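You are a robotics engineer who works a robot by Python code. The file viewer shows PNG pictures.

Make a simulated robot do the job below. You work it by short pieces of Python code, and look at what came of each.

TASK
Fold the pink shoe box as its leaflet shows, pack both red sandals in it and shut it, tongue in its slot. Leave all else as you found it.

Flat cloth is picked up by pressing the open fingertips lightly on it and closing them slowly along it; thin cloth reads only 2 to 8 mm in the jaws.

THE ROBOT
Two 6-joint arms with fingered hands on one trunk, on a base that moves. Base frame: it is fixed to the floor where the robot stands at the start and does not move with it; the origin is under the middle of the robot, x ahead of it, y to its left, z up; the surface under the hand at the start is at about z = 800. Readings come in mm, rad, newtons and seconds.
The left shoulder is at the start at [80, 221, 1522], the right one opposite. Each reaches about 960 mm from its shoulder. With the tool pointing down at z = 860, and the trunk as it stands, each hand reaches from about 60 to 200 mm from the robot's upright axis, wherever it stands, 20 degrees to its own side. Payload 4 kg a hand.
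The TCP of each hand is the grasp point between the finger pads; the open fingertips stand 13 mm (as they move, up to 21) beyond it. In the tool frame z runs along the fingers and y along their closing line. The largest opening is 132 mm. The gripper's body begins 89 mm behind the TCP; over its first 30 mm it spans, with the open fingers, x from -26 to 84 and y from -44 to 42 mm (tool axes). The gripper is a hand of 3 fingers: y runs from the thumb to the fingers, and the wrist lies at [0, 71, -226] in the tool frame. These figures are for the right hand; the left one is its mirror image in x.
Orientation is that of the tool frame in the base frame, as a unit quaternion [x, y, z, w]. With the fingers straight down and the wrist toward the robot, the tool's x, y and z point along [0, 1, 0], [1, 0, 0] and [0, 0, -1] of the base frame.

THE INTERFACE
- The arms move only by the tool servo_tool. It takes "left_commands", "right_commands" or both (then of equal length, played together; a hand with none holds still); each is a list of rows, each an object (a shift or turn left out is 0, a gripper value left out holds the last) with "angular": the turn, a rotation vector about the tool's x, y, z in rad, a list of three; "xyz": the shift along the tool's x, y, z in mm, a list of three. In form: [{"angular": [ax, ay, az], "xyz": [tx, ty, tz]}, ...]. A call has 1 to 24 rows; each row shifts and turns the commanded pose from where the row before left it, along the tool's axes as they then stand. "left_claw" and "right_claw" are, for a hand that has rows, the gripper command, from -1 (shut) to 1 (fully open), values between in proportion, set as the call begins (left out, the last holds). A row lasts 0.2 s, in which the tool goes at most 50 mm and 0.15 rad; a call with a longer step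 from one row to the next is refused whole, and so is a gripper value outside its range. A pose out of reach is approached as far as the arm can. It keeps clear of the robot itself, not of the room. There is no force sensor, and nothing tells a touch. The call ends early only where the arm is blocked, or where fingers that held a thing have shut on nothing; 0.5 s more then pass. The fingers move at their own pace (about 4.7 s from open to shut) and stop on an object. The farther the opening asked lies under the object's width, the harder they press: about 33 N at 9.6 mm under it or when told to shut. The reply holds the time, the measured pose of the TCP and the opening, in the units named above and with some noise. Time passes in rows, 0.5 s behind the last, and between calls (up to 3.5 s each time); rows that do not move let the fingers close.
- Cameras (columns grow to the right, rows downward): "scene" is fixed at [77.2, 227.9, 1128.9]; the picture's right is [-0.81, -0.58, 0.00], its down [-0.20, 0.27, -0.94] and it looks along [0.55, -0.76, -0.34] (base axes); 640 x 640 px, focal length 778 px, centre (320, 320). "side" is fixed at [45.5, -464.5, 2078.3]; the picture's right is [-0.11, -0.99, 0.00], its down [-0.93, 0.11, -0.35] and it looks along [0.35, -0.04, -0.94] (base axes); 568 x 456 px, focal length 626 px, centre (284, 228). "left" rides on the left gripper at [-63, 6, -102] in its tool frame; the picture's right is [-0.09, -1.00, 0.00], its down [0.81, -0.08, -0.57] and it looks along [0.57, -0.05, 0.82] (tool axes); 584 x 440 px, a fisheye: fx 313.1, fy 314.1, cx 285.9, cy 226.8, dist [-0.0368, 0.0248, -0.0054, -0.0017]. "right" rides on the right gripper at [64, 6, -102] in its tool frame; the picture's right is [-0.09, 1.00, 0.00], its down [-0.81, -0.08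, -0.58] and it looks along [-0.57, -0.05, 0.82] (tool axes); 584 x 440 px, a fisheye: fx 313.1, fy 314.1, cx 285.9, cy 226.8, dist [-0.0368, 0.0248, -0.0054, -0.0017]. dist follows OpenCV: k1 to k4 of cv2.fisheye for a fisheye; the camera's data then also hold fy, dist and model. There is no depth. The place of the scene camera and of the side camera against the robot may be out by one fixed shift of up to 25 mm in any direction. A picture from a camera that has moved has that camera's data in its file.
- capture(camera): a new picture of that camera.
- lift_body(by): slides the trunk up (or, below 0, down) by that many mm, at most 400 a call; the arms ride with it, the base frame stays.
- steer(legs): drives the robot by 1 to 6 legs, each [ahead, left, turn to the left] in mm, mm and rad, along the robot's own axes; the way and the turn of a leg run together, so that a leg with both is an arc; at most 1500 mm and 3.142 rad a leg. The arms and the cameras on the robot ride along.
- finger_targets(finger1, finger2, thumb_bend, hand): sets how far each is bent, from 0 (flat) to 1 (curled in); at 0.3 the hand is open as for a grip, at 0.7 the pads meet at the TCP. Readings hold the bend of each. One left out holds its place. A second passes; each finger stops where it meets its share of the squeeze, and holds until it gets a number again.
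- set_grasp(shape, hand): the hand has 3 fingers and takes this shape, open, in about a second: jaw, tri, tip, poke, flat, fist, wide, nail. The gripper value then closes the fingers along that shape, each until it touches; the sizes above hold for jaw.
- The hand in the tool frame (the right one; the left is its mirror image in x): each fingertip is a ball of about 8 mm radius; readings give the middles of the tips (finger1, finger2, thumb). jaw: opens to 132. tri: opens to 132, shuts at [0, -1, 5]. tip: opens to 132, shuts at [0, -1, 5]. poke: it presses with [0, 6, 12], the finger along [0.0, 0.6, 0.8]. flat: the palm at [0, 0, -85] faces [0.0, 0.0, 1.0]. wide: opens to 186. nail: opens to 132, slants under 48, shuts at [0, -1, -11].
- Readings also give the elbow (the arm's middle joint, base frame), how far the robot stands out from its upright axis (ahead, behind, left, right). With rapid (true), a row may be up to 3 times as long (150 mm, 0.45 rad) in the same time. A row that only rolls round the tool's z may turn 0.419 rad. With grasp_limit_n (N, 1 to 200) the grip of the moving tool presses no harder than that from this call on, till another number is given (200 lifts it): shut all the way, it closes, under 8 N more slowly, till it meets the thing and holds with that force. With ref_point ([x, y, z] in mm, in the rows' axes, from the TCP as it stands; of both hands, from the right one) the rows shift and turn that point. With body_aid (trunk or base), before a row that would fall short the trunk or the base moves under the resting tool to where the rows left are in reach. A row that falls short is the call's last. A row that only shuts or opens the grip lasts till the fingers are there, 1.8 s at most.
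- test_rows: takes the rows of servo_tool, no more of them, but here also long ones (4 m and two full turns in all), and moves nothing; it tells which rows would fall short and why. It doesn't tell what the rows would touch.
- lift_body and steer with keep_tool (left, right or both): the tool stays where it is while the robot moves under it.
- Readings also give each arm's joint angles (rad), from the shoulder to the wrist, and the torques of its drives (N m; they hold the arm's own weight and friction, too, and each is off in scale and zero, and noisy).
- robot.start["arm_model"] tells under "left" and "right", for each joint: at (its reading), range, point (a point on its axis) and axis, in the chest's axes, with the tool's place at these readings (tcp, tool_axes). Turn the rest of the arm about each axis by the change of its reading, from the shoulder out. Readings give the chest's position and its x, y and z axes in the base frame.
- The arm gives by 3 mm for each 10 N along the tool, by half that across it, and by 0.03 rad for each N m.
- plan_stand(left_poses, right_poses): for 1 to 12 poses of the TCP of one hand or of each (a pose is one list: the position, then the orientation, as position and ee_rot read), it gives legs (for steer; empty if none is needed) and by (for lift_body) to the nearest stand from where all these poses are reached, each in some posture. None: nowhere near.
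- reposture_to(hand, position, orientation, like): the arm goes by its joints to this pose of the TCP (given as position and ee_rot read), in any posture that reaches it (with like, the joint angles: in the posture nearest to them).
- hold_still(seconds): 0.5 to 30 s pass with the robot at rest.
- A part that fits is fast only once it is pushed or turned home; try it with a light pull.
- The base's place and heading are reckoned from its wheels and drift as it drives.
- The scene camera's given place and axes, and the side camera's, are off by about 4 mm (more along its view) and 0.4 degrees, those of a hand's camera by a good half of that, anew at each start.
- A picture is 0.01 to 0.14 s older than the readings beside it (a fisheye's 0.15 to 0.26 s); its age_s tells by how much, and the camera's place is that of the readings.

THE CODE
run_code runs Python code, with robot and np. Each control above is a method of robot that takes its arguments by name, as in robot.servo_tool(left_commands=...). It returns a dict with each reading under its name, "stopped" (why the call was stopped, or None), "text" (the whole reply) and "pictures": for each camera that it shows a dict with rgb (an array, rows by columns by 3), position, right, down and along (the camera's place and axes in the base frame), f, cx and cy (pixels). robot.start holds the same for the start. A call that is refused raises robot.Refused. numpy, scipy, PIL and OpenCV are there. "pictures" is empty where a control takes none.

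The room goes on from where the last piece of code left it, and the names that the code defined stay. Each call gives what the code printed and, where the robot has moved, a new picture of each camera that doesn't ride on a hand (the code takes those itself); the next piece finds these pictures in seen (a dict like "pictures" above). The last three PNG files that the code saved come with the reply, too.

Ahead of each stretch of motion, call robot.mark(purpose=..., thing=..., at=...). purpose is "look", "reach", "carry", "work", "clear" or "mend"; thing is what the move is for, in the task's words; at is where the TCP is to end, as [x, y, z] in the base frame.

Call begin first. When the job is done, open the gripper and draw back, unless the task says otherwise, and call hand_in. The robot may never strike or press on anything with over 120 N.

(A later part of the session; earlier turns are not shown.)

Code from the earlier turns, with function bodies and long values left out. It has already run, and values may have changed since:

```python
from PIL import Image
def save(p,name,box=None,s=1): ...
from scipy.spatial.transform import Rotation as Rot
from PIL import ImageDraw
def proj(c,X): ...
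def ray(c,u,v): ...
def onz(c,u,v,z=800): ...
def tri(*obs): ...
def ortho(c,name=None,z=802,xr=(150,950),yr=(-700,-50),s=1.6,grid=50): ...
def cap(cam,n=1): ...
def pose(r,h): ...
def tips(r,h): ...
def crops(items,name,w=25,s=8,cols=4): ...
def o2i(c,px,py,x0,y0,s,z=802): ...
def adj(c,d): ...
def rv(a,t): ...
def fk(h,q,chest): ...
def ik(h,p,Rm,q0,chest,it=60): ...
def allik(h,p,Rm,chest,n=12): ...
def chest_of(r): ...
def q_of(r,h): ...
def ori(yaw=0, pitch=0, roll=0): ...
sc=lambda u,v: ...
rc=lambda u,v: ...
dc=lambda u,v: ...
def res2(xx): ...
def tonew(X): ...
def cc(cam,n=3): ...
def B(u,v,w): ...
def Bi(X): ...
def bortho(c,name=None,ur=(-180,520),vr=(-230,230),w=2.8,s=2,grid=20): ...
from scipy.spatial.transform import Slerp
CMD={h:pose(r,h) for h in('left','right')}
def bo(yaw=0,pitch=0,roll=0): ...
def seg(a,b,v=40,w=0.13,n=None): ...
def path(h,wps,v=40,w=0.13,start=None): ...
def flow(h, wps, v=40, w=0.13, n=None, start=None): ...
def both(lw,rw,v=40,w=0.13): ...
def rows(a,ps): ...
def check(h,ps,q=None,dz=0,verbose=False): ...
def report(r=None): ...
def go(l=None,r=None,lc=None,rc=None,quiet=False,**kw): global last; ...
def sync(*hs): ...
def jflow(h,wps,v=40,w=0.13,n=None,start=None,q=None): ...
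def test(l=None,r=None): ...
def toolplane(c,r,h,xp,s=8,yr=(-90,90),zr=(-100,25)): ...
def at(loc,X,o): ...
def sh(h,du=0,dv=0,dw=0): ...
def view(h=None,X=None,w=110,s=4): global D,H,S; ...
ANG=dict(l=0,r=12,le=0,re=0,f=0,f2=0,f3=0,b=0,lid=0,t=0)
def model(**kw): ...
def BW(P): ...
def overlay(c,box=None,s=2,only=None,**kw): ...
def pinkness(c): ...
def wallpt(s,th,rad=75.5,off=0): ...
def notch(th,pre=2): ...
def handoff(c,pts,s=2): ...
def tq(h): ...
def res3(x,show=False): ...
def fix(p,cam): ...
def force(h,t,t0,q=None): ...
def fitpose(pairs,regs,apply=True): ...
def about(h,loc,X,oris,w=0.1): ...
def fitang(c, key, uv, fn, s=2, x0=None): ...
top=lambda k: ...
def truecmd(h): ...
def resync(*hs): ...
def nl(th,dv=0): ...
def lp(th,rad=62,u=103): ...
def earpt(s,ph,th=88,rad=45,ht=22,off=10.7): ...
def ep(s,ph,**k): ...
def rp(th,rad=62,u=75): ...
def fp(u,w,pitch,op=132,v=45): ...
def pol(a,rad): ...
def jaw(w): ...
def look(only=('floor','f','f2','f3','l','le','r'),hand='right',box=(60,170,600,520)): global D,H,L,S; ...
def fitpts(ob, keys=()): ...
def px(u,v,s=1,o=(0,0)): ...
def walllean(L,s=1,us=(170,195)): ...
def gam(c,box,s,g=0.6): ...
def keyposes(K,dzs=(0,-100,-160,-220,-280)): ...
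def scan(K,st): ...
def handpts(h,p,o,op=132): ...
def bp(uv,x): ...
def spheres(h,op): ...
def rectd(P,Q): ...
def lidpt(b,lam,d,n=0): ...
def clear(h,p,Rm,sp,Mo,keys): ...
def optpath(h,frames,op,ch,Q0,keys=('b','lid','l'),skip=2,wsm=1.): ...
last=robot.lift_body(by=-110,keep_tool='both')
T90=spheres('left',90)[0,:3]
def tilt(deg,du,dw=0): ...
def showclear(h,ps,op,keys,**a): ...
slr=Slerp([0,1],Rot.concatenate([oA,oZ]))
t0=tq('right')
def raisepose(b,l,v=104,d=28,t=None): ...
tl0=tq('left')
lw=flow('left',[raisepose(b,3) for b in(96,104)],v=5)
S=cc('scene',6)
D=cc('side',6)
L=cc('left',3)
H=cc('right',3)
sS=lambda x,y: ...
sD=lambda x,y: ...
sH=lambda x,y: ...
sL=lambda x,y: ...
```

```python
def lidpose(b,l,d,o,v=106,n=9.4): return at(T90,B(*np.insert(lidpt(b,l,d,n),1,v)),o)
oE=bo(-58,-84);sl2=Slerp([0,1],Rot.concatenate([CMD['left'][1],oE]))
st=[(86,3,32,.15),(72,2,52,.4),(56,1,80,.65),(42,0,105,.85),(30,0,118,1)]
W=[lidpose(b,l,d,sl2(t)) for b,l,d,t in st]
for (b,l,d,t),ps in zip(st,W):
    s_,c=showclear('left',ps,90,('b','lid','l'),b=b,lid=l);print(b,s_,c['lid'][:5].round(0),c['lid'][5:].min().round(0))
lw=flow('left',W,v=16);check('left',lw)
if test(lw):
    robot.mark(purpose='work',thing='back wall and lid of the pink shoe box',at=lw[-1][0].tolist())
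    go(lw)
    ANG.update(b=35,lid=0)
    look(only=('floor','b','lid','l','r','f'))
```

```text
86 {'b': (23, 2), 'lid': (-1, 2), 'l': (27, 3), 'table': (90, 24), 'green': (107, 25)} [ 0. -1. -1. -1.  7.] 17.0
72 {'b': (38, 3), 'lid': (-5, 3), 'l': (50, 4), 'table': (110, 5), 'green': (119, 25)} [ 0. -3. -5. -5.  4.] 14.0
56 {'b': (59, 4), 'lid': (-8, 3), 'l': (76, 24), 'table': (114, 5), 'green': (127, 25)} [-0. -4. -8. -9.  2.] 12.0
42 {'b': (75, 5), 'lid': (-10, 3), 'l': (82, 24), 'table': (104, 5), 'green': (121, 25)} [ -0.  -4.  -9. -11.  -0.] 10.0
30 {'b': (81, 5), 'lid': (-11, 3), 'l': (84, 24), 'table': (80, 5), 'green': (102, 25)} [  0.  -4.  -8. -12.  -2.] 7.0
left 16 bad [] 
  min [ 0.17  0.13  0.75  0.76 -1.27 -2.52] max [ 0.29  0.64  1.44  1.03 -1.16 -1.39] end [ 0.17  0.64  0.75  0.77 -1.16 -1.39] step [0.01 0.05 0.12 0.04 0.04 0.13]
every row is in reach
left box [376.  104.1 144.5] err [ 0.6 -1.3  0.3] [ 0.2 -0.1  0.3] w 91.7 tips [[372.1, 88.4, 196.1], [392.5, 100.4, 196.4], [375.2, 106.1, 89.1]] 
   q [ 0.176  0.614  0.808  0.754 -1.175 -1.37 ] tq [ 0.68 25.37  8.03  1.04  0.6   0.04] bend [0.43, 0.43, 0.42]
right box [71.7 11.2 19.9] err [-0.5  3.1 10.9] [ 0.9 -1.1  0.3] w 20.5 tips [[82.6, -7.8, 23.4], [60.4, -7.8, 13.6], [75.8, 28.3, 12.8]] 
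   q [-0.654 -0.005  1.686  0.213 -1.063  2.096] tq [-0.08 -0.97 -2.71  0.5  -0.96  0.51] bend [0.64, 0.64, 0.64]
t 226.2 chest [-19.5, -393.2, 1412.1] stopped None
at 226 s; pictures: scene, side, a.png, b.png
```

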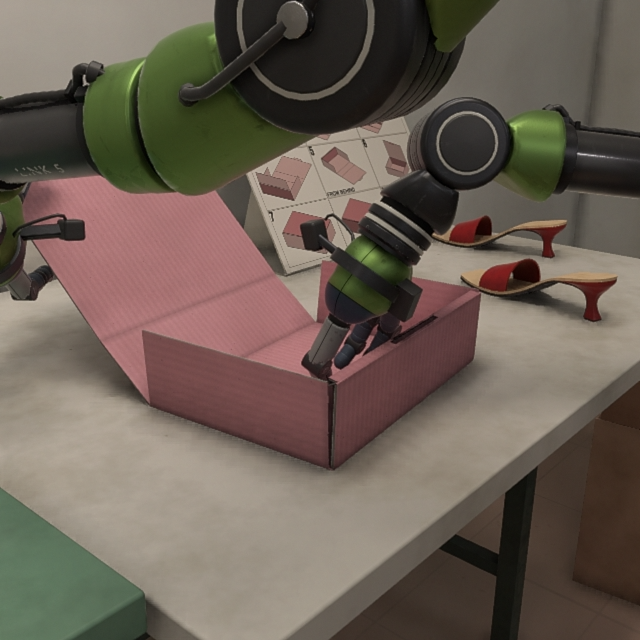

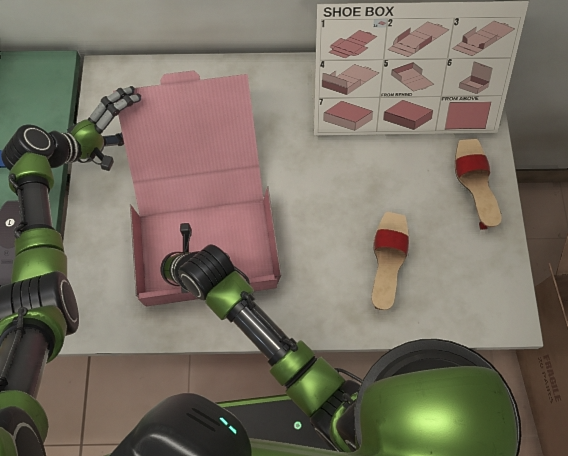

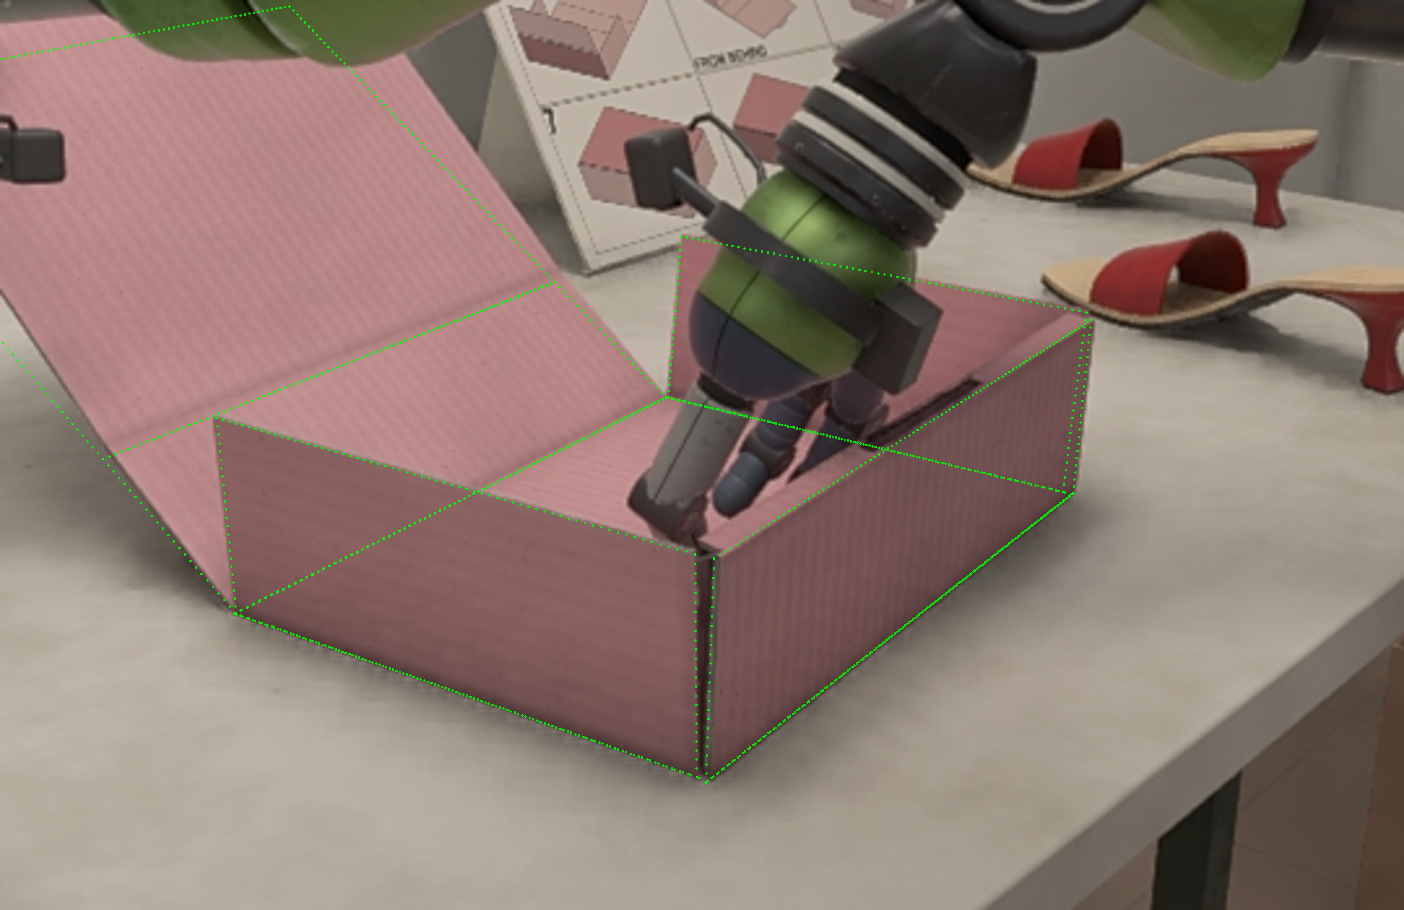

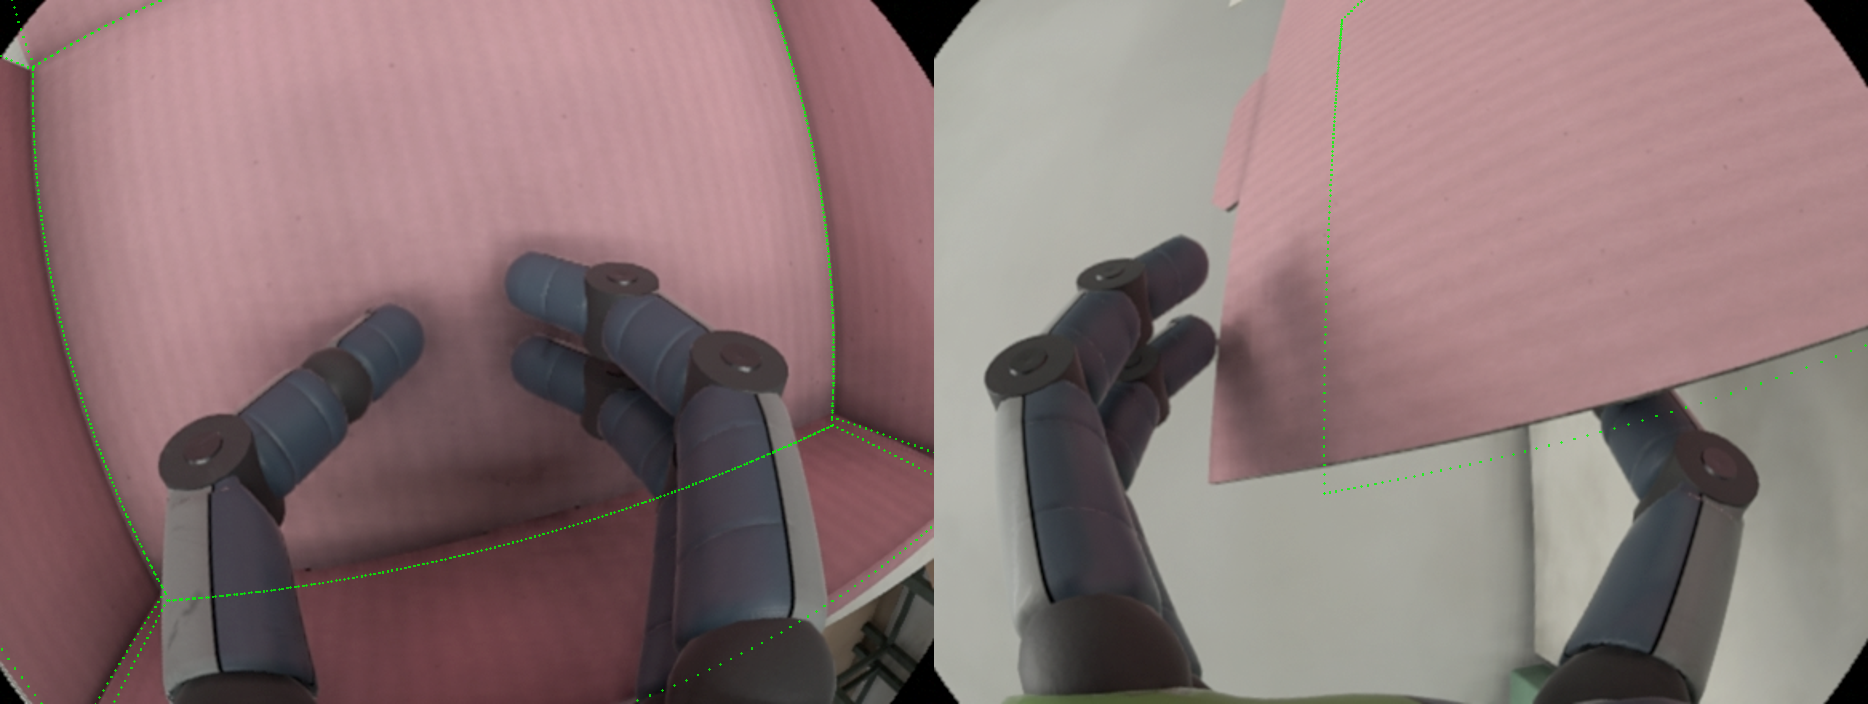

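```python
S=cc('scene',8);D=cc('side',8)
save(gam(S,(420,205,630,330),8,.8),'a.png');save(gam(D,(355,125,520,320),7,.9),'b.png')
```

```text
at 226 s; pictures: a.png, b.png
```

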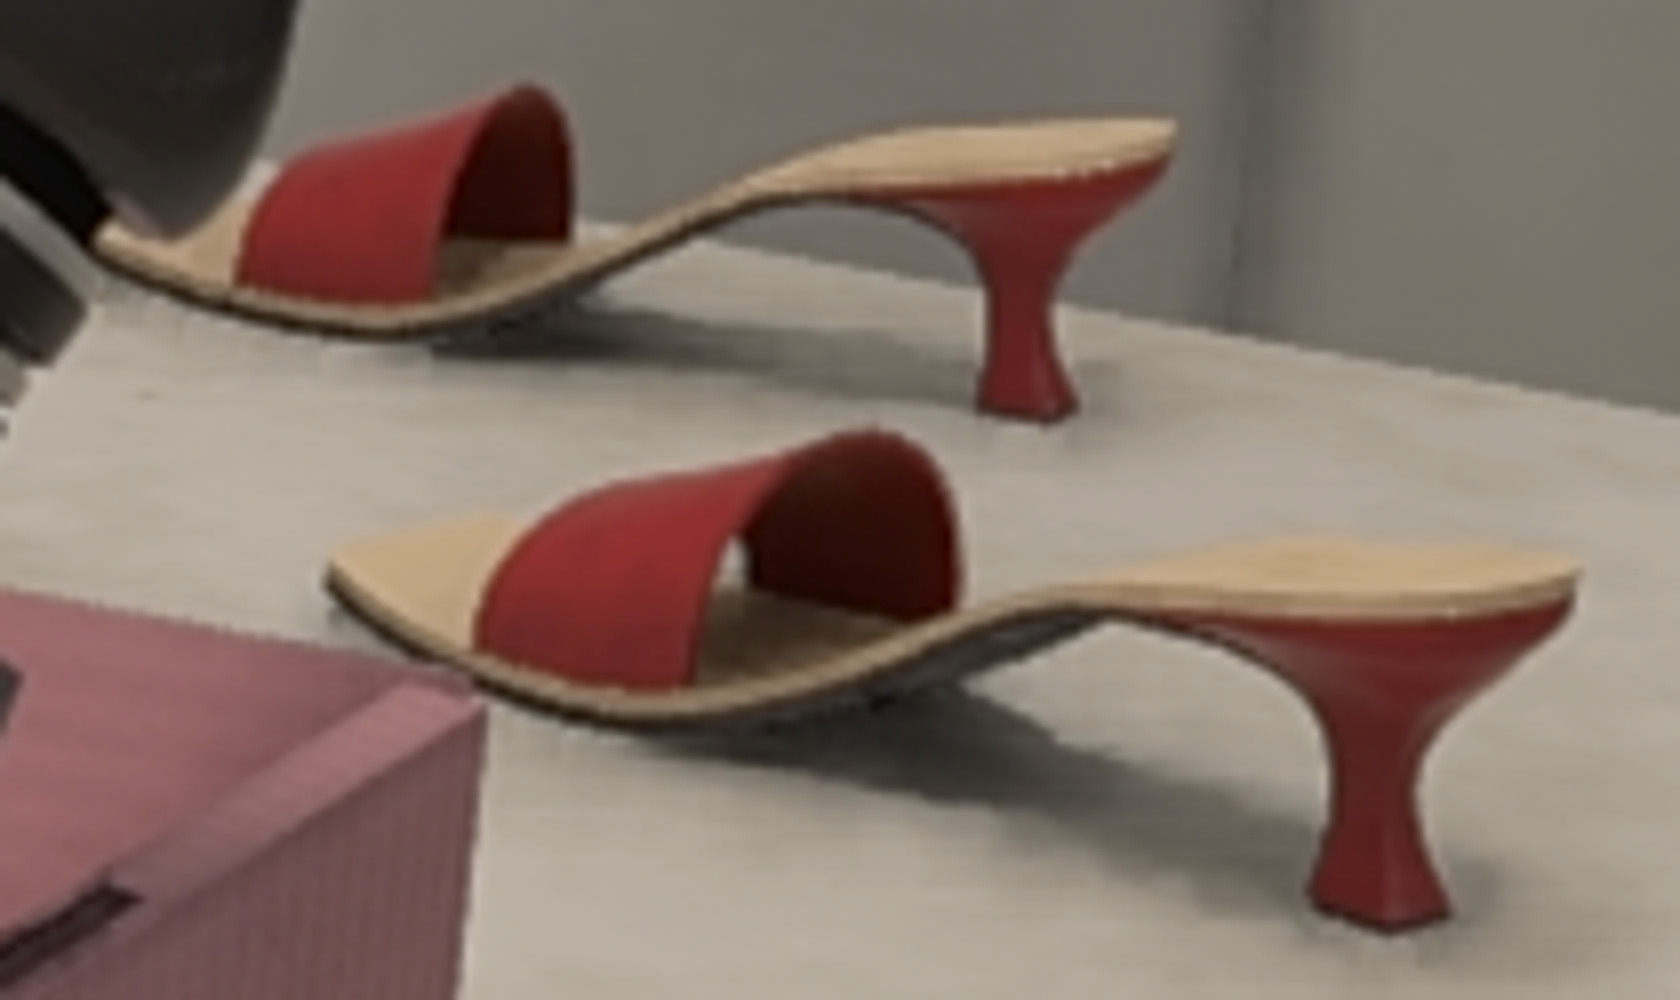

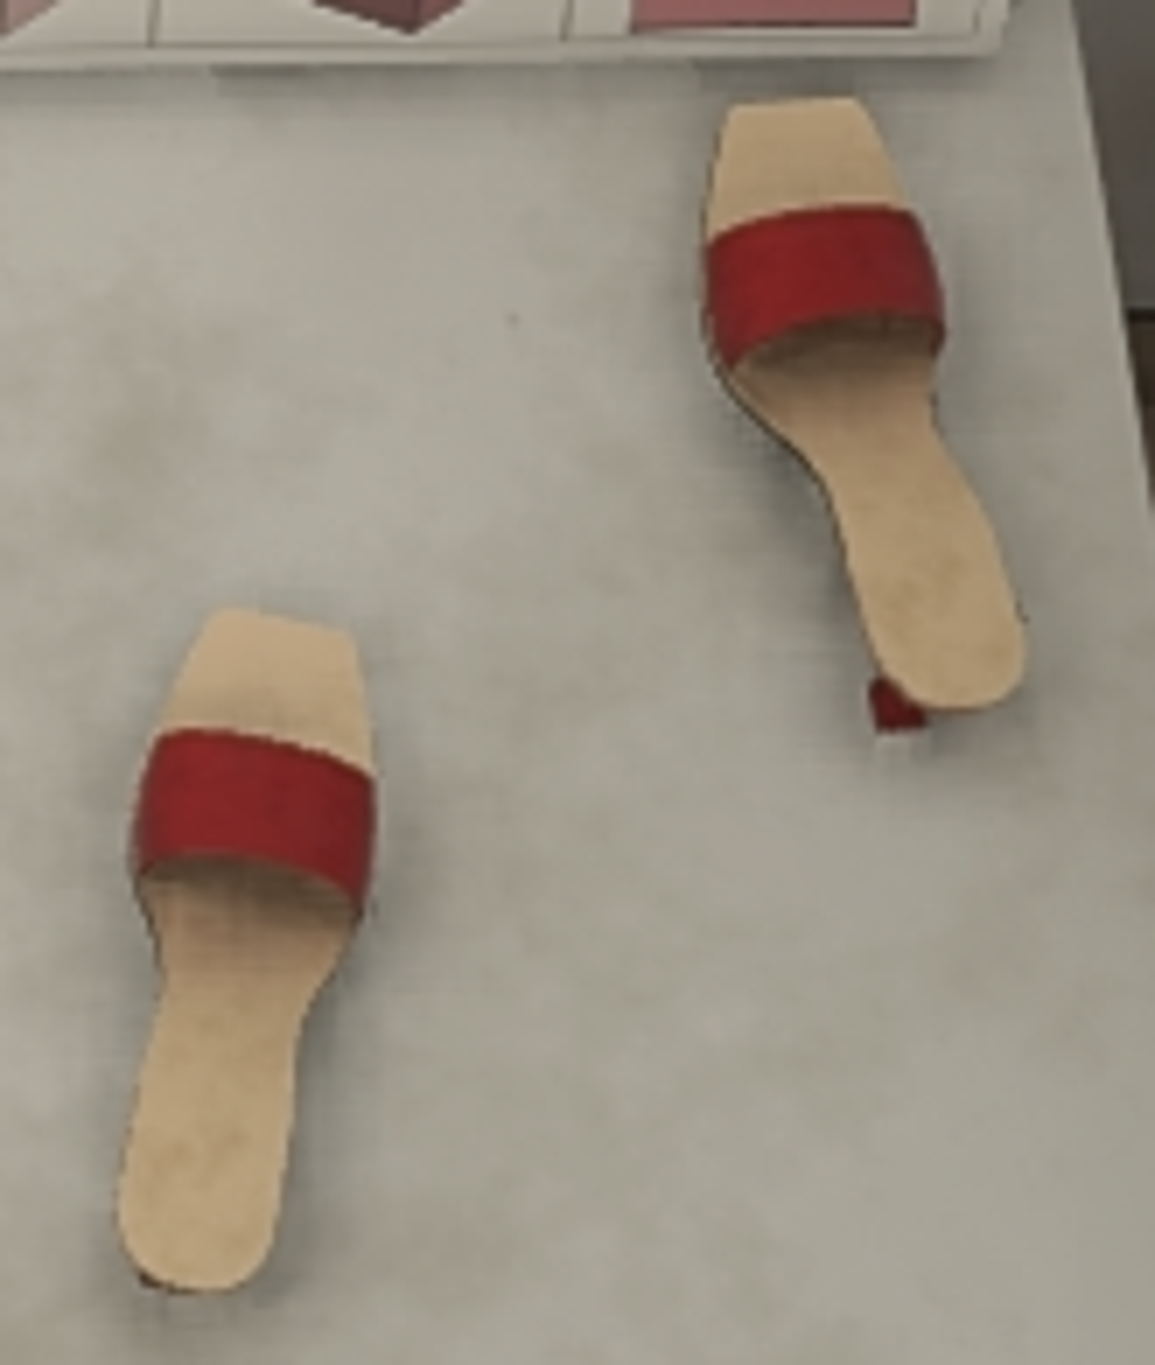

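```python
sS=lambda x,y:(420+x/8-.5,205+y/8-.5);sD=lambda x,y:(355+x/7-.5,125+y/7-.5)
def poly(P,n=20):
    P=np.array(P,float);return np.vstack([np.linspace(a,b,n,endpoint=False) for a,b in zip(P[:-1],P[1:])]+[P[-1:]])
def match(Dp,Sp):
    out=[]
    for d in Dp:
        r=[tri((D,*sD(*d)),(S,*sS(*s))) for s in poly(Sp)];i=np.argmin([np.abs(a[1]).sum() for a in r]);out.append(r[i][0]);print(d,r[i][0],np.abs(r[i][1]).max())
    return np.array(out)
L1=[(220,612),(160,735),(140,880),(161,950),(160,1000),(149,1040),(140,1080),(131,1120),(123,1170),(120,1230)]
R1=[(352,632),(372,775),(362,915),(328,978),(303,1022),(296,1062),(293,1102),(290,1143),(283,1194),(268,1252)]
E1=match(L1,[(330,562),(478,655),(600,686),(700,688),(830,655),(950,610),(1060,585),(1200,587),(1400,595),(1540,585)])
L2=[(728,106),(708,240),(722,368),(790,435),(826,480),(840,520),(850,560),(860,600),(877,650)]
R2=[(858,98),(915,215),(940,350),(936,422),(955,466),(978,505),(995,545),(1008,585),(1024,635)]
E2=match(L2,[(100,235),(235,288),(340,305),(435,303),(540,272),(640,225),(740,183),(830,172),(950,168),(1080,158),(1170,135)])
F1_=np.array([onz(D,*sD(*r),e[2]) for r,e in zip(R1,E1)]);F2_=np.array([onz(D,*sD(*r),e[2]) for r,e in zip(R2,E2)])
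for E,F in((E1,F1_),(E2,F2_)): print(np.c_[(E+F)/2,np.linalg.norm(E-F,axis=1)].round(1))
print(onz(D,*sD(188,1290),860),onz(D,*sD(968,708),860),onz(S,*sS(1383,915),800),onz(S,*sS(1028,412),800),onz(D,*sD(900,728),800))
```

```text
(220, 612) [ 522.2 -758.6  810.2] 0.3
(160, 735) [ 485.5 -733.4  808.5] 0.3
(140, 880) [ 437.9 -718.8  813.1] 0.0
(161, 950) [ 411.4 -719.1  825.3] 0.1
(160, 1000) [ 393.4 -714.2  836. ] 0.1
(149, 1040) [ 379.6 -707.7  843. ] 0.0
(140, 1080) [ 366.9 -702.2  847.5] 0.1
(131, 1120) [ 354.6 -697.   850.8] 0.2
(123, 1170) [ 338.8 -691.8  854.6] 0.2
(120, 1230) [ 321.1 -687.4  858.1] 0.1
(728, 106) [ 674.5 -953.8  810.6] 2.3
(708, 240) [ 632.9 -937.   808.3] 0.1
(722, 368) [ 586.1 -930.6  812.4] 0.1
(790, 435) [ 555.6 -942.1  825.5] 0.0
(826, 480) [ 534.5 -945.3  838. ] 0.1
(840, 520) [ 517.9 -943.9  845.4] 0.0
(850, 560) [ 503.1 -942.6  849.2] 0.1
(860, 600) [ 489.3 -941.7  851.6] 0.1
(877, 650) [ 471.2 -941.9  855.3] 0.1
[[ 516.8 -778.3  810.2   40.9]
 [ 475.2 -764.8  808.5   66. ]
 [ 428.6 -751.3  813.1   67.6]
 [ 404.4 -743.1  825.3   50.1]
 [ 387.6 -734.6  836.    42.4]
 [ 373.9 -728.5  843.    43.1]
 [ 361.  -723.7  847.5   44.6]
 [ 348.5 -719.3  850.8   46.2]
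 [ 332.8 -713.9  854.6   45.9]
 [ 315.5 -707.8  858.1   42.3]]
[[ 675.7 -974.6  810.6   41.7]
 [ 633.6 -971.1  808.3   68.3]
 [ 585.3 -965.7  812.4   70.2]
 [ 555.2 -965.3  825.5   46.4]
 [ 534.5 -965.6  838.    40.5]
 [ 517.9 -965.4  845.4   42.9]
 [ 503.  -965.   849.2   44.8]
 [ 489.1 -964.5  851.6   45.6]
 [ 471.1 -964.3  855.3   44.8]]
[ 301.187 -703.394  860.   ] [ 448.518 -962.846  860.   ] [ 321.72  -714.167  800.   ] [ 471.276 -969.554  800.   ] [ 464.337 -964.171  800.   ]
at 226 s; pictures: none, as the robot has not moved
```

```python
G1=at([0,0,4.8],[365.3,-725.5,839.0],ori(70.9,0,12));G2=at([0,0,4.8],[516.5,-965.4,838.6],ori(88.5,0,12))
up=lambda ps,dz:(ps[0]+[0,0,dz],ps[1])
r1=flow('right',[(B(76,10,70),CMD['right'][1])],v=25)
rw=r1+jflow('right',[(B(70,-30,140),bo(-80,-12,18)),(B(30,-200,150),bo(0,-32,0)),up(G1,65)],start=r1[-1],v=40,w=.14)
check('right',rw+path('right',[G1],start=rw[-1]))
print([min(v[0] for k,v in showclear('right',ps,70,('b','lid','f3','f2','r'),b=38,lid=7)[0].items()) for ps in rw]);print(np.array([p[0] for p in rw]).round(0)[::3])
lw=path('left',[sh('left',du=-10,dw=18)],v=10)
if test(lw,rw):
    robot.mark(purpose='reach',thing='first red sandal',at=G1[0].tolist())
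    go(lw,rw,rc=70)
    ANG.update(b=38,lid=7)
    look(only=('floor','b','lid','l','r','f'))
```

```text
!! unreachable right [ 416.031 -565.146  950.   ] 0.33645768650384955 [-0.149 -0.127  2.258  0.025 -2.007  0.134]
!! unreachable right [ 366.243 -725.827  908.695] 0.14400609468698608 [ 0.16   0.034  1.912 -0.791 -2.007 -1.847]
right 30 bad [(27, 0.144), (28, 0.057)] 
  min [-0.64 -0.13  1.7  -0.79 -2.01 -1.85] max [ 0.16  0.05  2.26  0.4  -1.12  2.13] end [ 0.16  0.    1.75 -0.72 -1.98 -1.7 ] step [0.06 0.02 0.09 0.11 0.19 0.18]
[9, 26, 35, 47, 59, 75, 83, 87, 88, 78, 68, 63, 62, 64, 69, 76, 85, 95, 106, 112, 108, 106, 105, 100, 96, 94, 94, 93]
[[ 453. -355.  829.]
 [ 449. -366.  901.]
 [ 466. -432.  960.]
 [ 475. -490.  976.]
 [ 471. -531.  980.]
 [ 471. -560.  981.]
 [ 470. -592.  970.]
 [ 453. -635.  943.]
 [ 424. -686.  917.]
 [ 366. -726.  909.]]
right hand would fall short: row 24 (row 24: joint 5 at its end (1 is at the shoulder); short by 32.0 mm and 0.192 rad; the last pose is in reach with the trunk moved by 50.0 mm; with body_aid the robot looks for a place from which the rows are in reach)
at 226 s; pictures: scene, side
```

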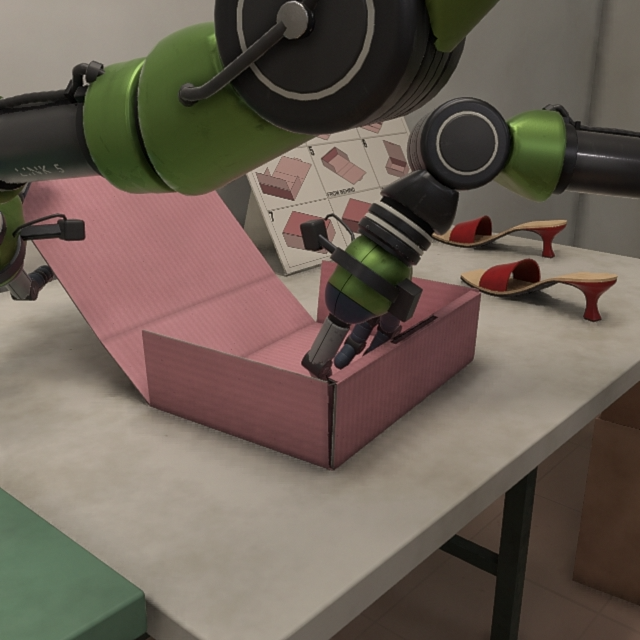

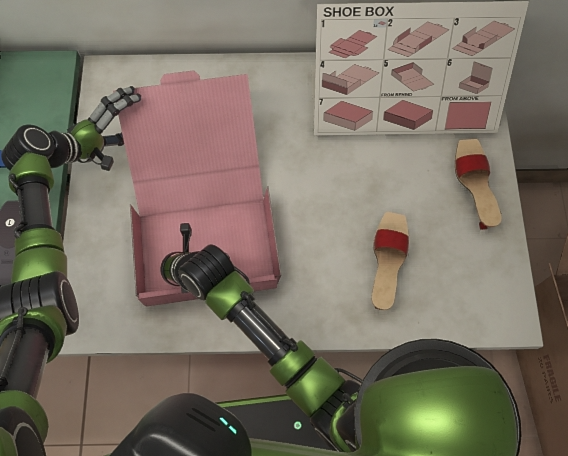

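```python
G1=at([0,0,4.8],[365.3,-725.5,838.2],ori(70.9,0,6));G2=at([0,0,4.8],[516.5,-965.4,837.8],ori(88.5,0,6))
robot.mark(purpose='reach',thing='first red sandal',at=G1[0].tolist())
last=robot.lift_body(by=45);print(last['stopped']);resync('left','right')
r1=flow('right',[(B(78,5,100),CMD['right'][1])],v=25)
q1=ik('right',*up(G1,60),[.16,0,1.8,-.7,-1.9,-1.7],chest_of(last))[0]
rw=r1+jflow('right',[up(G1,60)+(q1,)],start=r1[-1],v=40,w=.14)
check('right',rw+path('right',[G1],start=rw[-1]))
cl=[min(v[0] for k,v in showclear('right',ps,70,('b','lid','f3','f2','r'),b=38,lid=7)[0].items()) for ps in rw];print(cl);print(np.array([p[0] for p in rw]).round(0)[::2].tolist())
print([int((ps[0]+ps[1].apply([[0,43,13],[0,-43,13]]))[:,2].min()) for ps in rw])
```

```text
None
left cmd-mine [-0.8 -0.8 46.1] meas-cmd [ 2.3  0.4 -1.8]
right cmd-mine [ 0.1  1.  45.1] meas-cmd [-0.1 -0.2 -1.5]
right 29 bad [] 
  min [-0.64 -0.07  1.71 -0.73 -1.95 -1.66] max [ 0.15  0.02  1.87  0.21 -1.13  2.11] end [ 0.15 -0.07  1.71 -0.69 -1.82 -1.54] step [0.03 0.01 0.09 0.04 0.07 0.16]
[37, 51, 71, 66, 56, 55, 60, 59, 42, 29, 21, 23, 31, 43, 59, 75, 84, 83, 85, 83, 80, 79, 78, 79, 81, 84, 88]
[[455.0, -357.0, 877.0], [475.0, -380.0, 904.0], [506.0, -420.0, 915.0], [531.0, -456.0, 927.0], [550.0, -487.0, 938.0], [563.0, -515.0, 945.0], [569.0, -541.0, 946.0], [567.0, -566.0, 942.0], [556.0, -591.0, 933.0], [535.0, -618.0, 921.0], [505.0, -647.0, 909.0], [465.0, -675.0, 900.0], [418.0, -702.0, 898.0], [366.0, -726.0, 903.0]]
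[857, 880, 881, 883, 886, 889, 892, 895, 898, 900, 901, 902, 902, 901, 899, 897, 894, 891, 887, 884, 881, 879, 879, 879, 881, 884, 890]
at 228 s; pictures: scene, side
```

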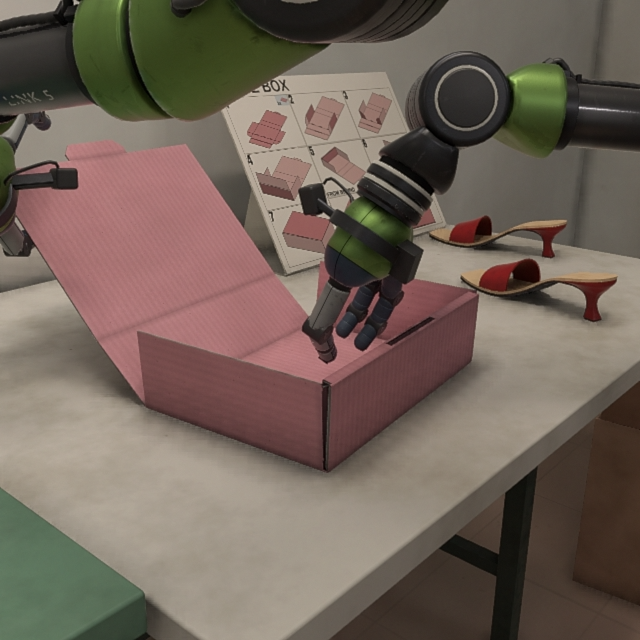

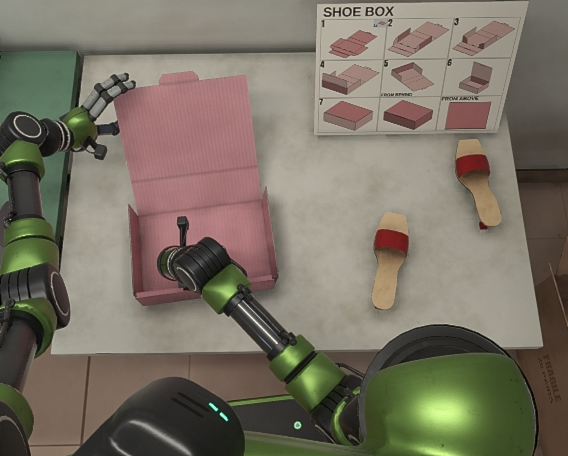

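```python
if test(r=rw):
    go(r=rw,rc=70)
def sandalview(E,F,G,name='a.png'):
    global H
    H=cc('right',3);im=Image.fromarray(H['rgb']).resize((584*2,440*2),Image.BICUBIC);d=ImageDraw.Draw(im)
    for X in np.vstack([E,F]):
        u,v=(proj(H,X)+.5)*2;d.ellipse([u-3,v-3,u+3,v+3],fill='lime')
    for l_ in([12,22,4.8],[-12,22,4.8],[0,-22,4.8]):
        u,v=(proj(H,G[0]+G[1].apply(l_))+.5)*2;d.ellipse([u-4,v-4,u+4,v+4],fill='blue')
    im.save(name)
sandalview(E1,F1_,G1)
```

```text
every row is in reach
left box [376.4 104.5 188.5] err [ 1.8 -0.1 -1.8] [0.3 0.1 0.2] w 91.7 tips [[372.6, 88.7, 240.0], [393.0, 100.6, 240.3], [375.5, 106.6, 133.1]] 
   q [ 0.176  0.607  0.826  0.752 -1.182 -1.365] tq [-0.25 25.52  8.08  1.04  0.51  0.15] bend [0.43, 0.43, 0.42]
right box [ -24.7 -361.1  103.2] err [ 0.2 -2.1  0.2] [-0.1 -0.1  0.2] w 69.0 tips [[-22.3, -316.6, 99.1], [1.4, -325.0, 96.9], [-40.7, -402.1, 99.5]] 
   q [ 0.155 -0.068  1.894 -0.73  -1.953 -1.672] tq [-0.41  6.42  6.42 -0.58  0.    0.14] bend [0.49, 0.49, 0.49]
t 234.1 chest [-16.8, -393.4, 1455.6] stopped None
at 234 s; pictures: scene, side, a.png
```

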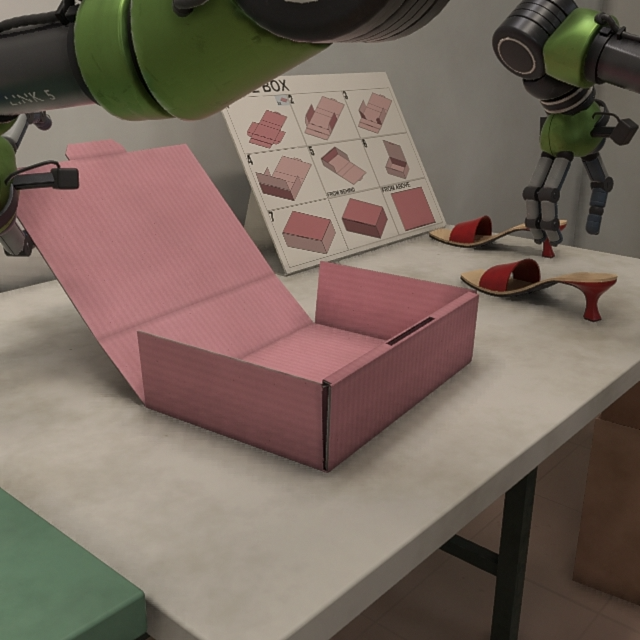

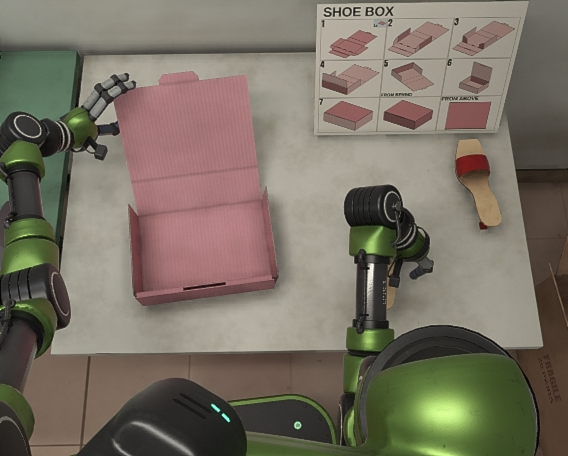

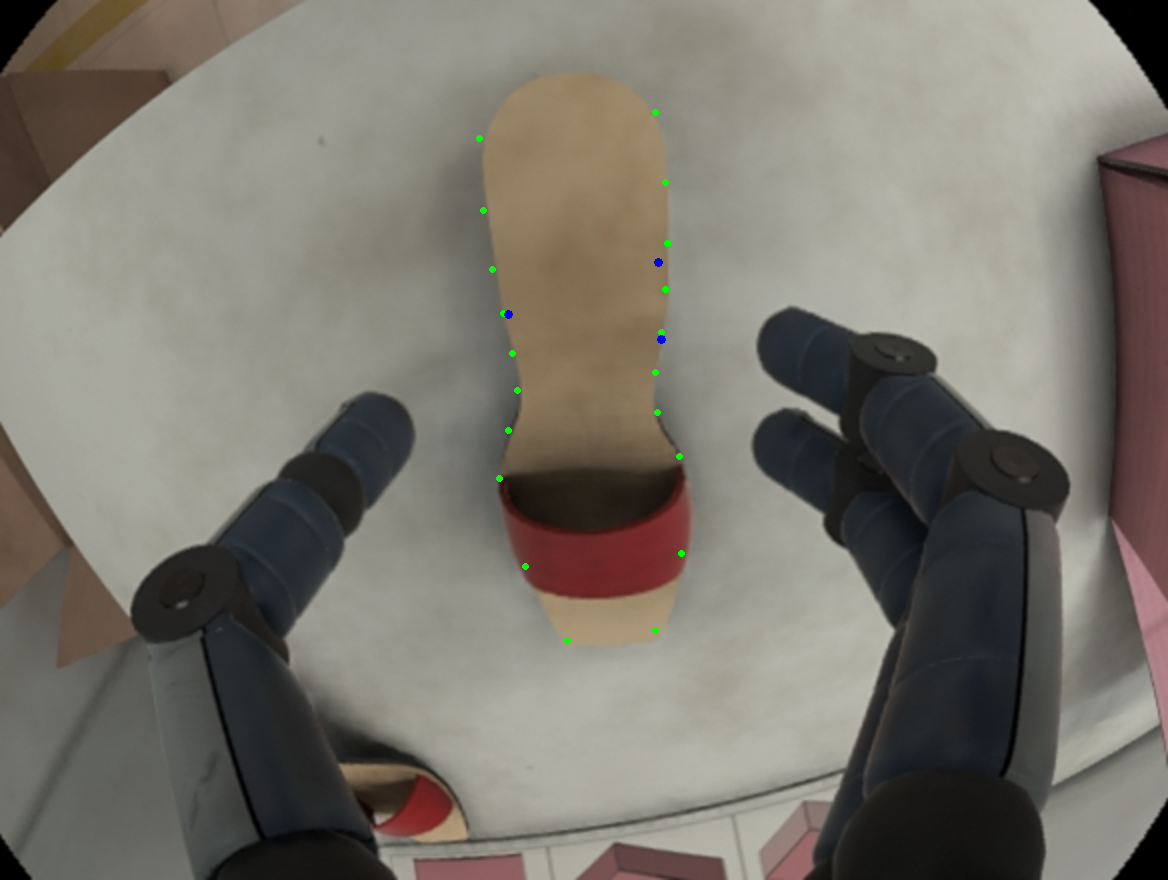

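```python
tg=(G1[0]+[0,1,-1],G1[1])
go(r=path('right',[tg],v=16),rc=64,quiet=True)
go(r=[CMD['right']],rc=0,grasp_limit_n=22)
sandalview(E1,F1_,G1)
S=cc('scene',6);D=cc('side',6)
save(np.hstack([gam(S,(440,190,640,340),5),gam(S,(0,130,520,490),750/360,.8)]),'b.png');save(gam(D,(105,60,295,315),5,.8),'c.png')
```

```text
left box [376.3 103.9 188.9] err [ 1.7 -0.7 -1.4] [ 0.2 -0.1  0.3] w 91.7 tips [[372.4, 88.2, 240.5], [392.7, 100.2, 240.8], [375.5, 105.9, 133.5]] 
   q [ 0.176  0.607  0.827  0.752 -1.183 -1.363] tq [ 0.09 25.51  8.06  1.02  0.43  0.05] bend [0.43, 0.43, 0.42]
right box [ -25.2 -358.3   42.8] err [-0.4 -0.3  0.8] [-0.1 -0.2  0.2] w 40.9 tips [[-27.6, -328.1, 39.3], [-5.1, -336.4, 36.7], [-35.2, -383.3, 39.9]] 
   q [ 0.147 -0.082  1.731 -0.693 -1.822 -1.543] tq [ 0.14  5.29  7.04 -0.53 -0.02  0.02] bend [0.58, 0.58, 0.57]
t 237.2 chest [-16.9, -393.4, 1455.6] stopped None
at 237 s; pictures: scene, side, a.png, c.png
```

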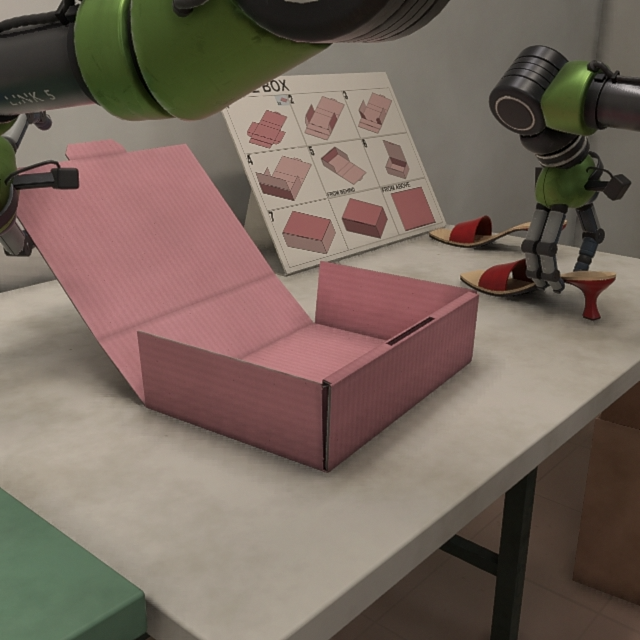

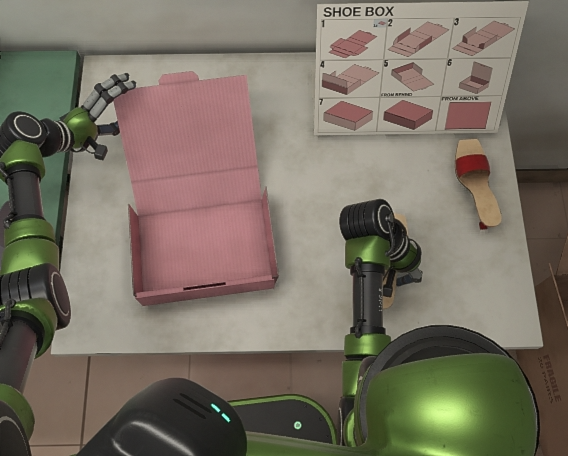

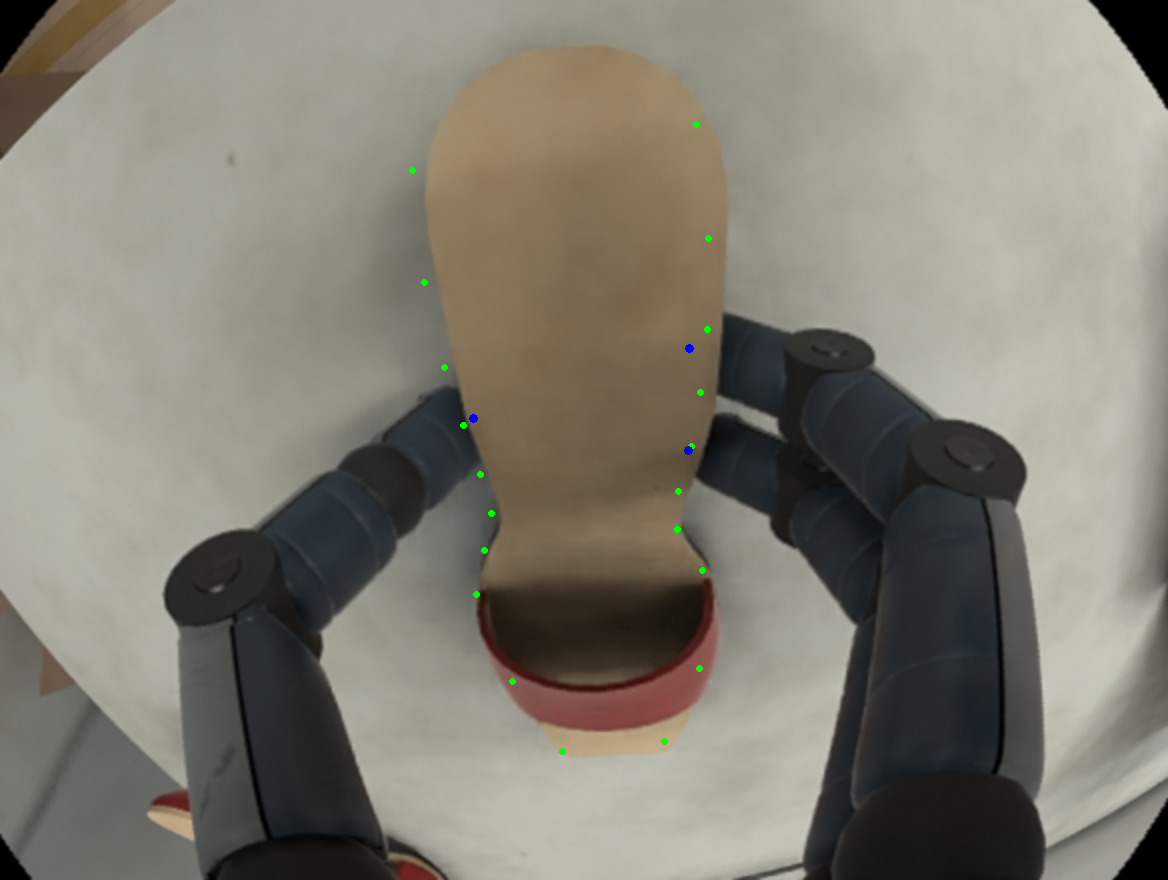

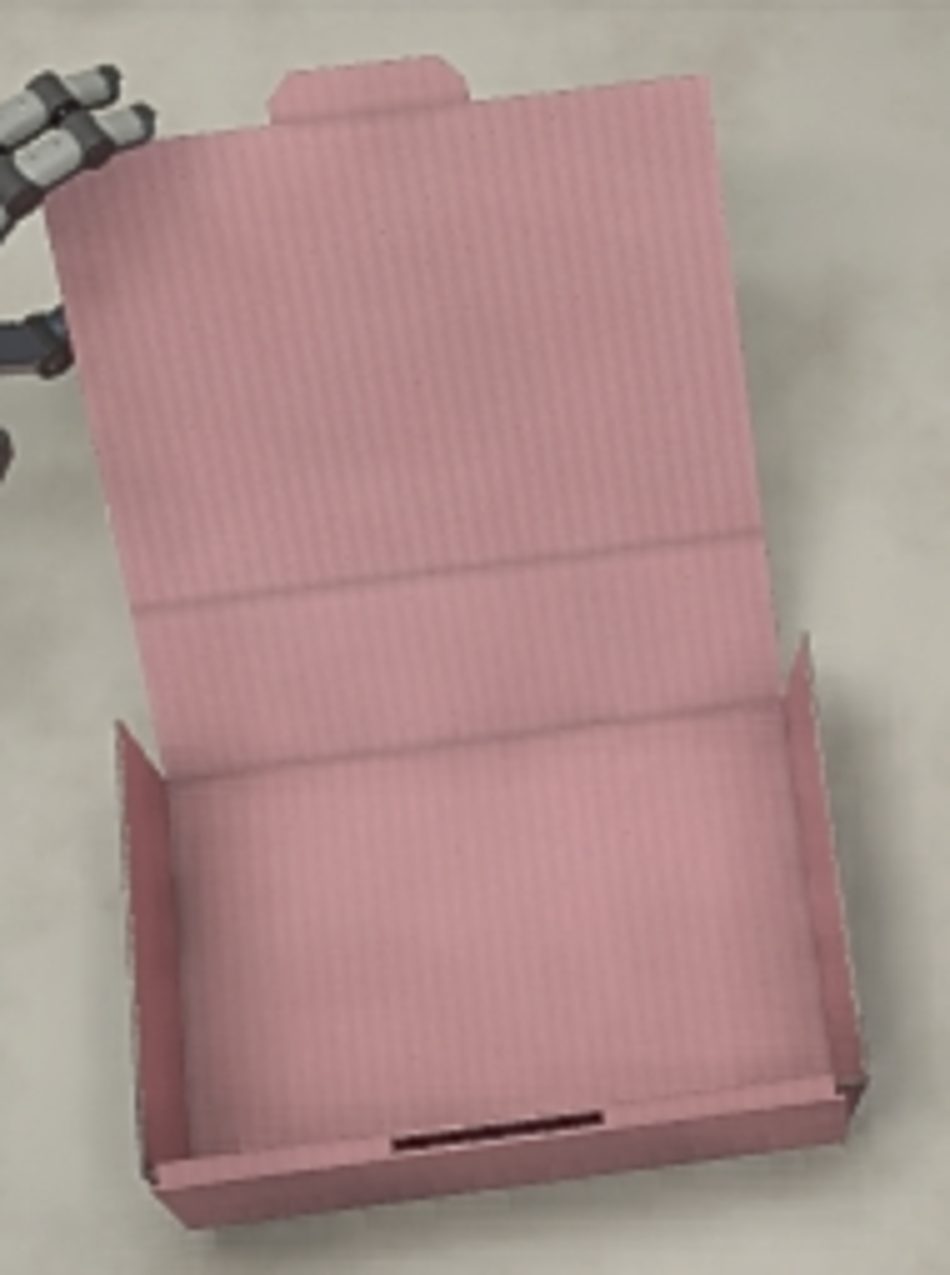

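```python
sD=lambda x,y:(105+x/5-.5,60+y/5-.5)
fitpts([(D,sD(190,1230),(0,138,1.4)),(D,sD(845,1139),(0,-138,1.4)),(D,sD(117,720),lambda m:m['l'][2]),(D,sD(807,633),lambda m:m['r'][2]),(D,sD(708,76),lambda m:m['lid'][2]),(D,sD(143,1175),lambda m:m['l'][3]),(D,sD(868,1080),lambda m:m['r'][3]),(D,sD(130,608),lambda m:m['lid'][0]),(D,sD(765,532),lambda m:m['lid'][3]),(D,sD(167,785),(200,136,2.7)),(S,(327,470.5),(0,138,1.4)),(S,(145,406),(200,138,1.4)),(S,(186,144),lambda m:m['lid'][2]),(S,(138,331),lambda m:m['l'][2]),(S,(320,262),lambda m:m['r'][2])],('b','lid','l','r'))
g1=pose(last,'right');loc1=g1[1].inv().apply(np.vstack([E1,F1_,[[301,-702,860],[322,-714,800]]])-g1[0])
P1=(B(72,-38,g1[0][2]-800+2.7),bo(188,0,6))
print(Bi(P1[0]+P1[1].apply(loc1)).round(0).tolist(),showclear('right',P1,56,('f3','f2','r'))[0])
rw=flow('right',[(CMD['right'][0]+[0,0,40],ori(72,0,6)),(np.array([385,-680,930.]),ori(100,0,6)),(np.array([425,-560,965.]),ori(150,0,6)),(P1[0]+[0,-8,100],bo(186,0,6)),(P1[0]+[0,0,70],P1[1])],v=28,w=.12)
check('right',rw+[P1])
Mo=model();print([int(min(rectd(Bi(p+o.apply(loc1)),Mo[k]).min() for k in('r','f3','f2','b','lid','l'))) for p,o in rw])
```

```text
[ 380.96 -361.29    2.55   40.04    7.47   87.44   82.31] res [ 0.5 -0.4  1.1 -0.1  0.4 -0.3 -0.2 -0.3  0.5  0.3  0.5 -0.1  0.3 -0.6  0.9  0.8  0.1  0.1  0.3 -0.5 -0.7  2.1  0.4  1.4  0.1  0.2 -0.4  0.6 -0.4 -0.9]
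[[31.0, 117.0, 12.0], [25.0, 73.0, 11.0], [34.0, 24.0, 16.0], [46.0, 0.0, 28.0], [50.0, -18.0, 39.0], [50.0, -33.0, 46.0], [51.0, -47.0, 50.0], [52.0, -60.0, 54.0], [54.0, -77.0, 57.0], [59.0, -94.0, 61.0], [71.0, 125.0, 12.0], [90.0, 83.0, 11.0], [100.0, 37.0, 16.0], [95.0, 9.0, 28.0], [91.0, -10.0, 39.0], [92.0, -25.0, 46.0], [95.0, -38.0, 50.0], [97.0, -51.0, 54.0], [99.0, -67.0, 57.0], [100.0, -86.0, 61.0], [81.0, -106.0, 63.0], [82.0, -82.0, 3.0]] {'f3': (1, 20), 'f2': (1, 20), 'r': (76, 8), 'table': (31, 16), 'green': (331, 25)}
right 21 bad [] 
  min [-0.61 -0.1   1.61 -0.73 -1.88 -2.73] max [ 0.15  0.05  2.09 -0.38 -1.06 -1.61] end [-0.61  0.03  1.61 -0.41 -1.06 -2.64] step [0.06 0.03 0.19 0.05 0.19 0.09]
[188, 191, 185, 163, 136, 111, 84, 59, 45, 46, 54, 52, 57, 63, 55, 41, 40, 49, 36, 14]
at 237 s; pictures: none, as the robot has not moved
```

```python
P1=(B(77,-40,g1[0][2]-800+2.7),bo(191,0,6))
rw=flow('right',[(CMD['right'][0]+[0,0,40],ori(72,0,6)),(np.array([385,-680,930.]),ori(100,0,6)),(np.array([425,-560,965.]),ori(150,0,6)),(P1[0]+[0,-12,105],bo(188,0,6)),(P1[0]+[0,0,85],P1[1])],v=28,w=.12)
if test(r=rw):
    robot.mark(purpose='carry',thing='first red sandal',at=P1[0].tolist())
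    go(r=rw)
def heldview(loc,only=('floor','f','f2','f3','l','r','b')):
    global H,S
    H=cc('right',3);S=cc('scene',3);p,o=pose(last,'right');out=[]
    for c,s in((H,2),(S,880/640)):
        im=Image.fromarray(overlay(c,s=s,only=only));d=ImageDraw.Draw(im)
        for X in p+o.apply(loc):
            u,v=(proj(c,X)+.5)*s;d.ellipse([u-2,v-2,u+2,v+2],fill='blue')
        out.append(np.array(im)[:879])
    save(np.hstack(out),'a.png')
heldview(loc1)
```

```text
every row is in reach
left box [374.4 100.4 188.4] err [ 1.  -0.7 -1.9] [ 0.3 -0.   0.1] w 91.0 tips [[370.6, 84.6, 239.9], [390.9, 96.6, 240.2], [373.7, 102.1, 134.5]] 
   q [ 0.176  0.607  0.827  0.752 -1.183 -1.363] tq [ 0.01 24.54  8.9   0.97  0.37  0.03] bend [0.43, 0.43, 0.43]
right box [ 77.2 -38.5 129.2] err [ 0.2  1.5 -1.3] [-0.4 -0.4  0.3] w 22.4 tips [[75.1, -51.8, 131.3], [58.3, -30.6, 124.5], [89.2, -36.1, 129.3]] 
   q [-0.614  0.042  1.848 -0.351 -1.264 -2.793] tq [ 0.79  8.57  7.19 -0.2   0.48  0.14] bend [0.73, 0.65, 0.65]
t 241.8 chest [-16.6, -391.4, 1457.0] stopped None
at 242 s; pictures: scene, side
```

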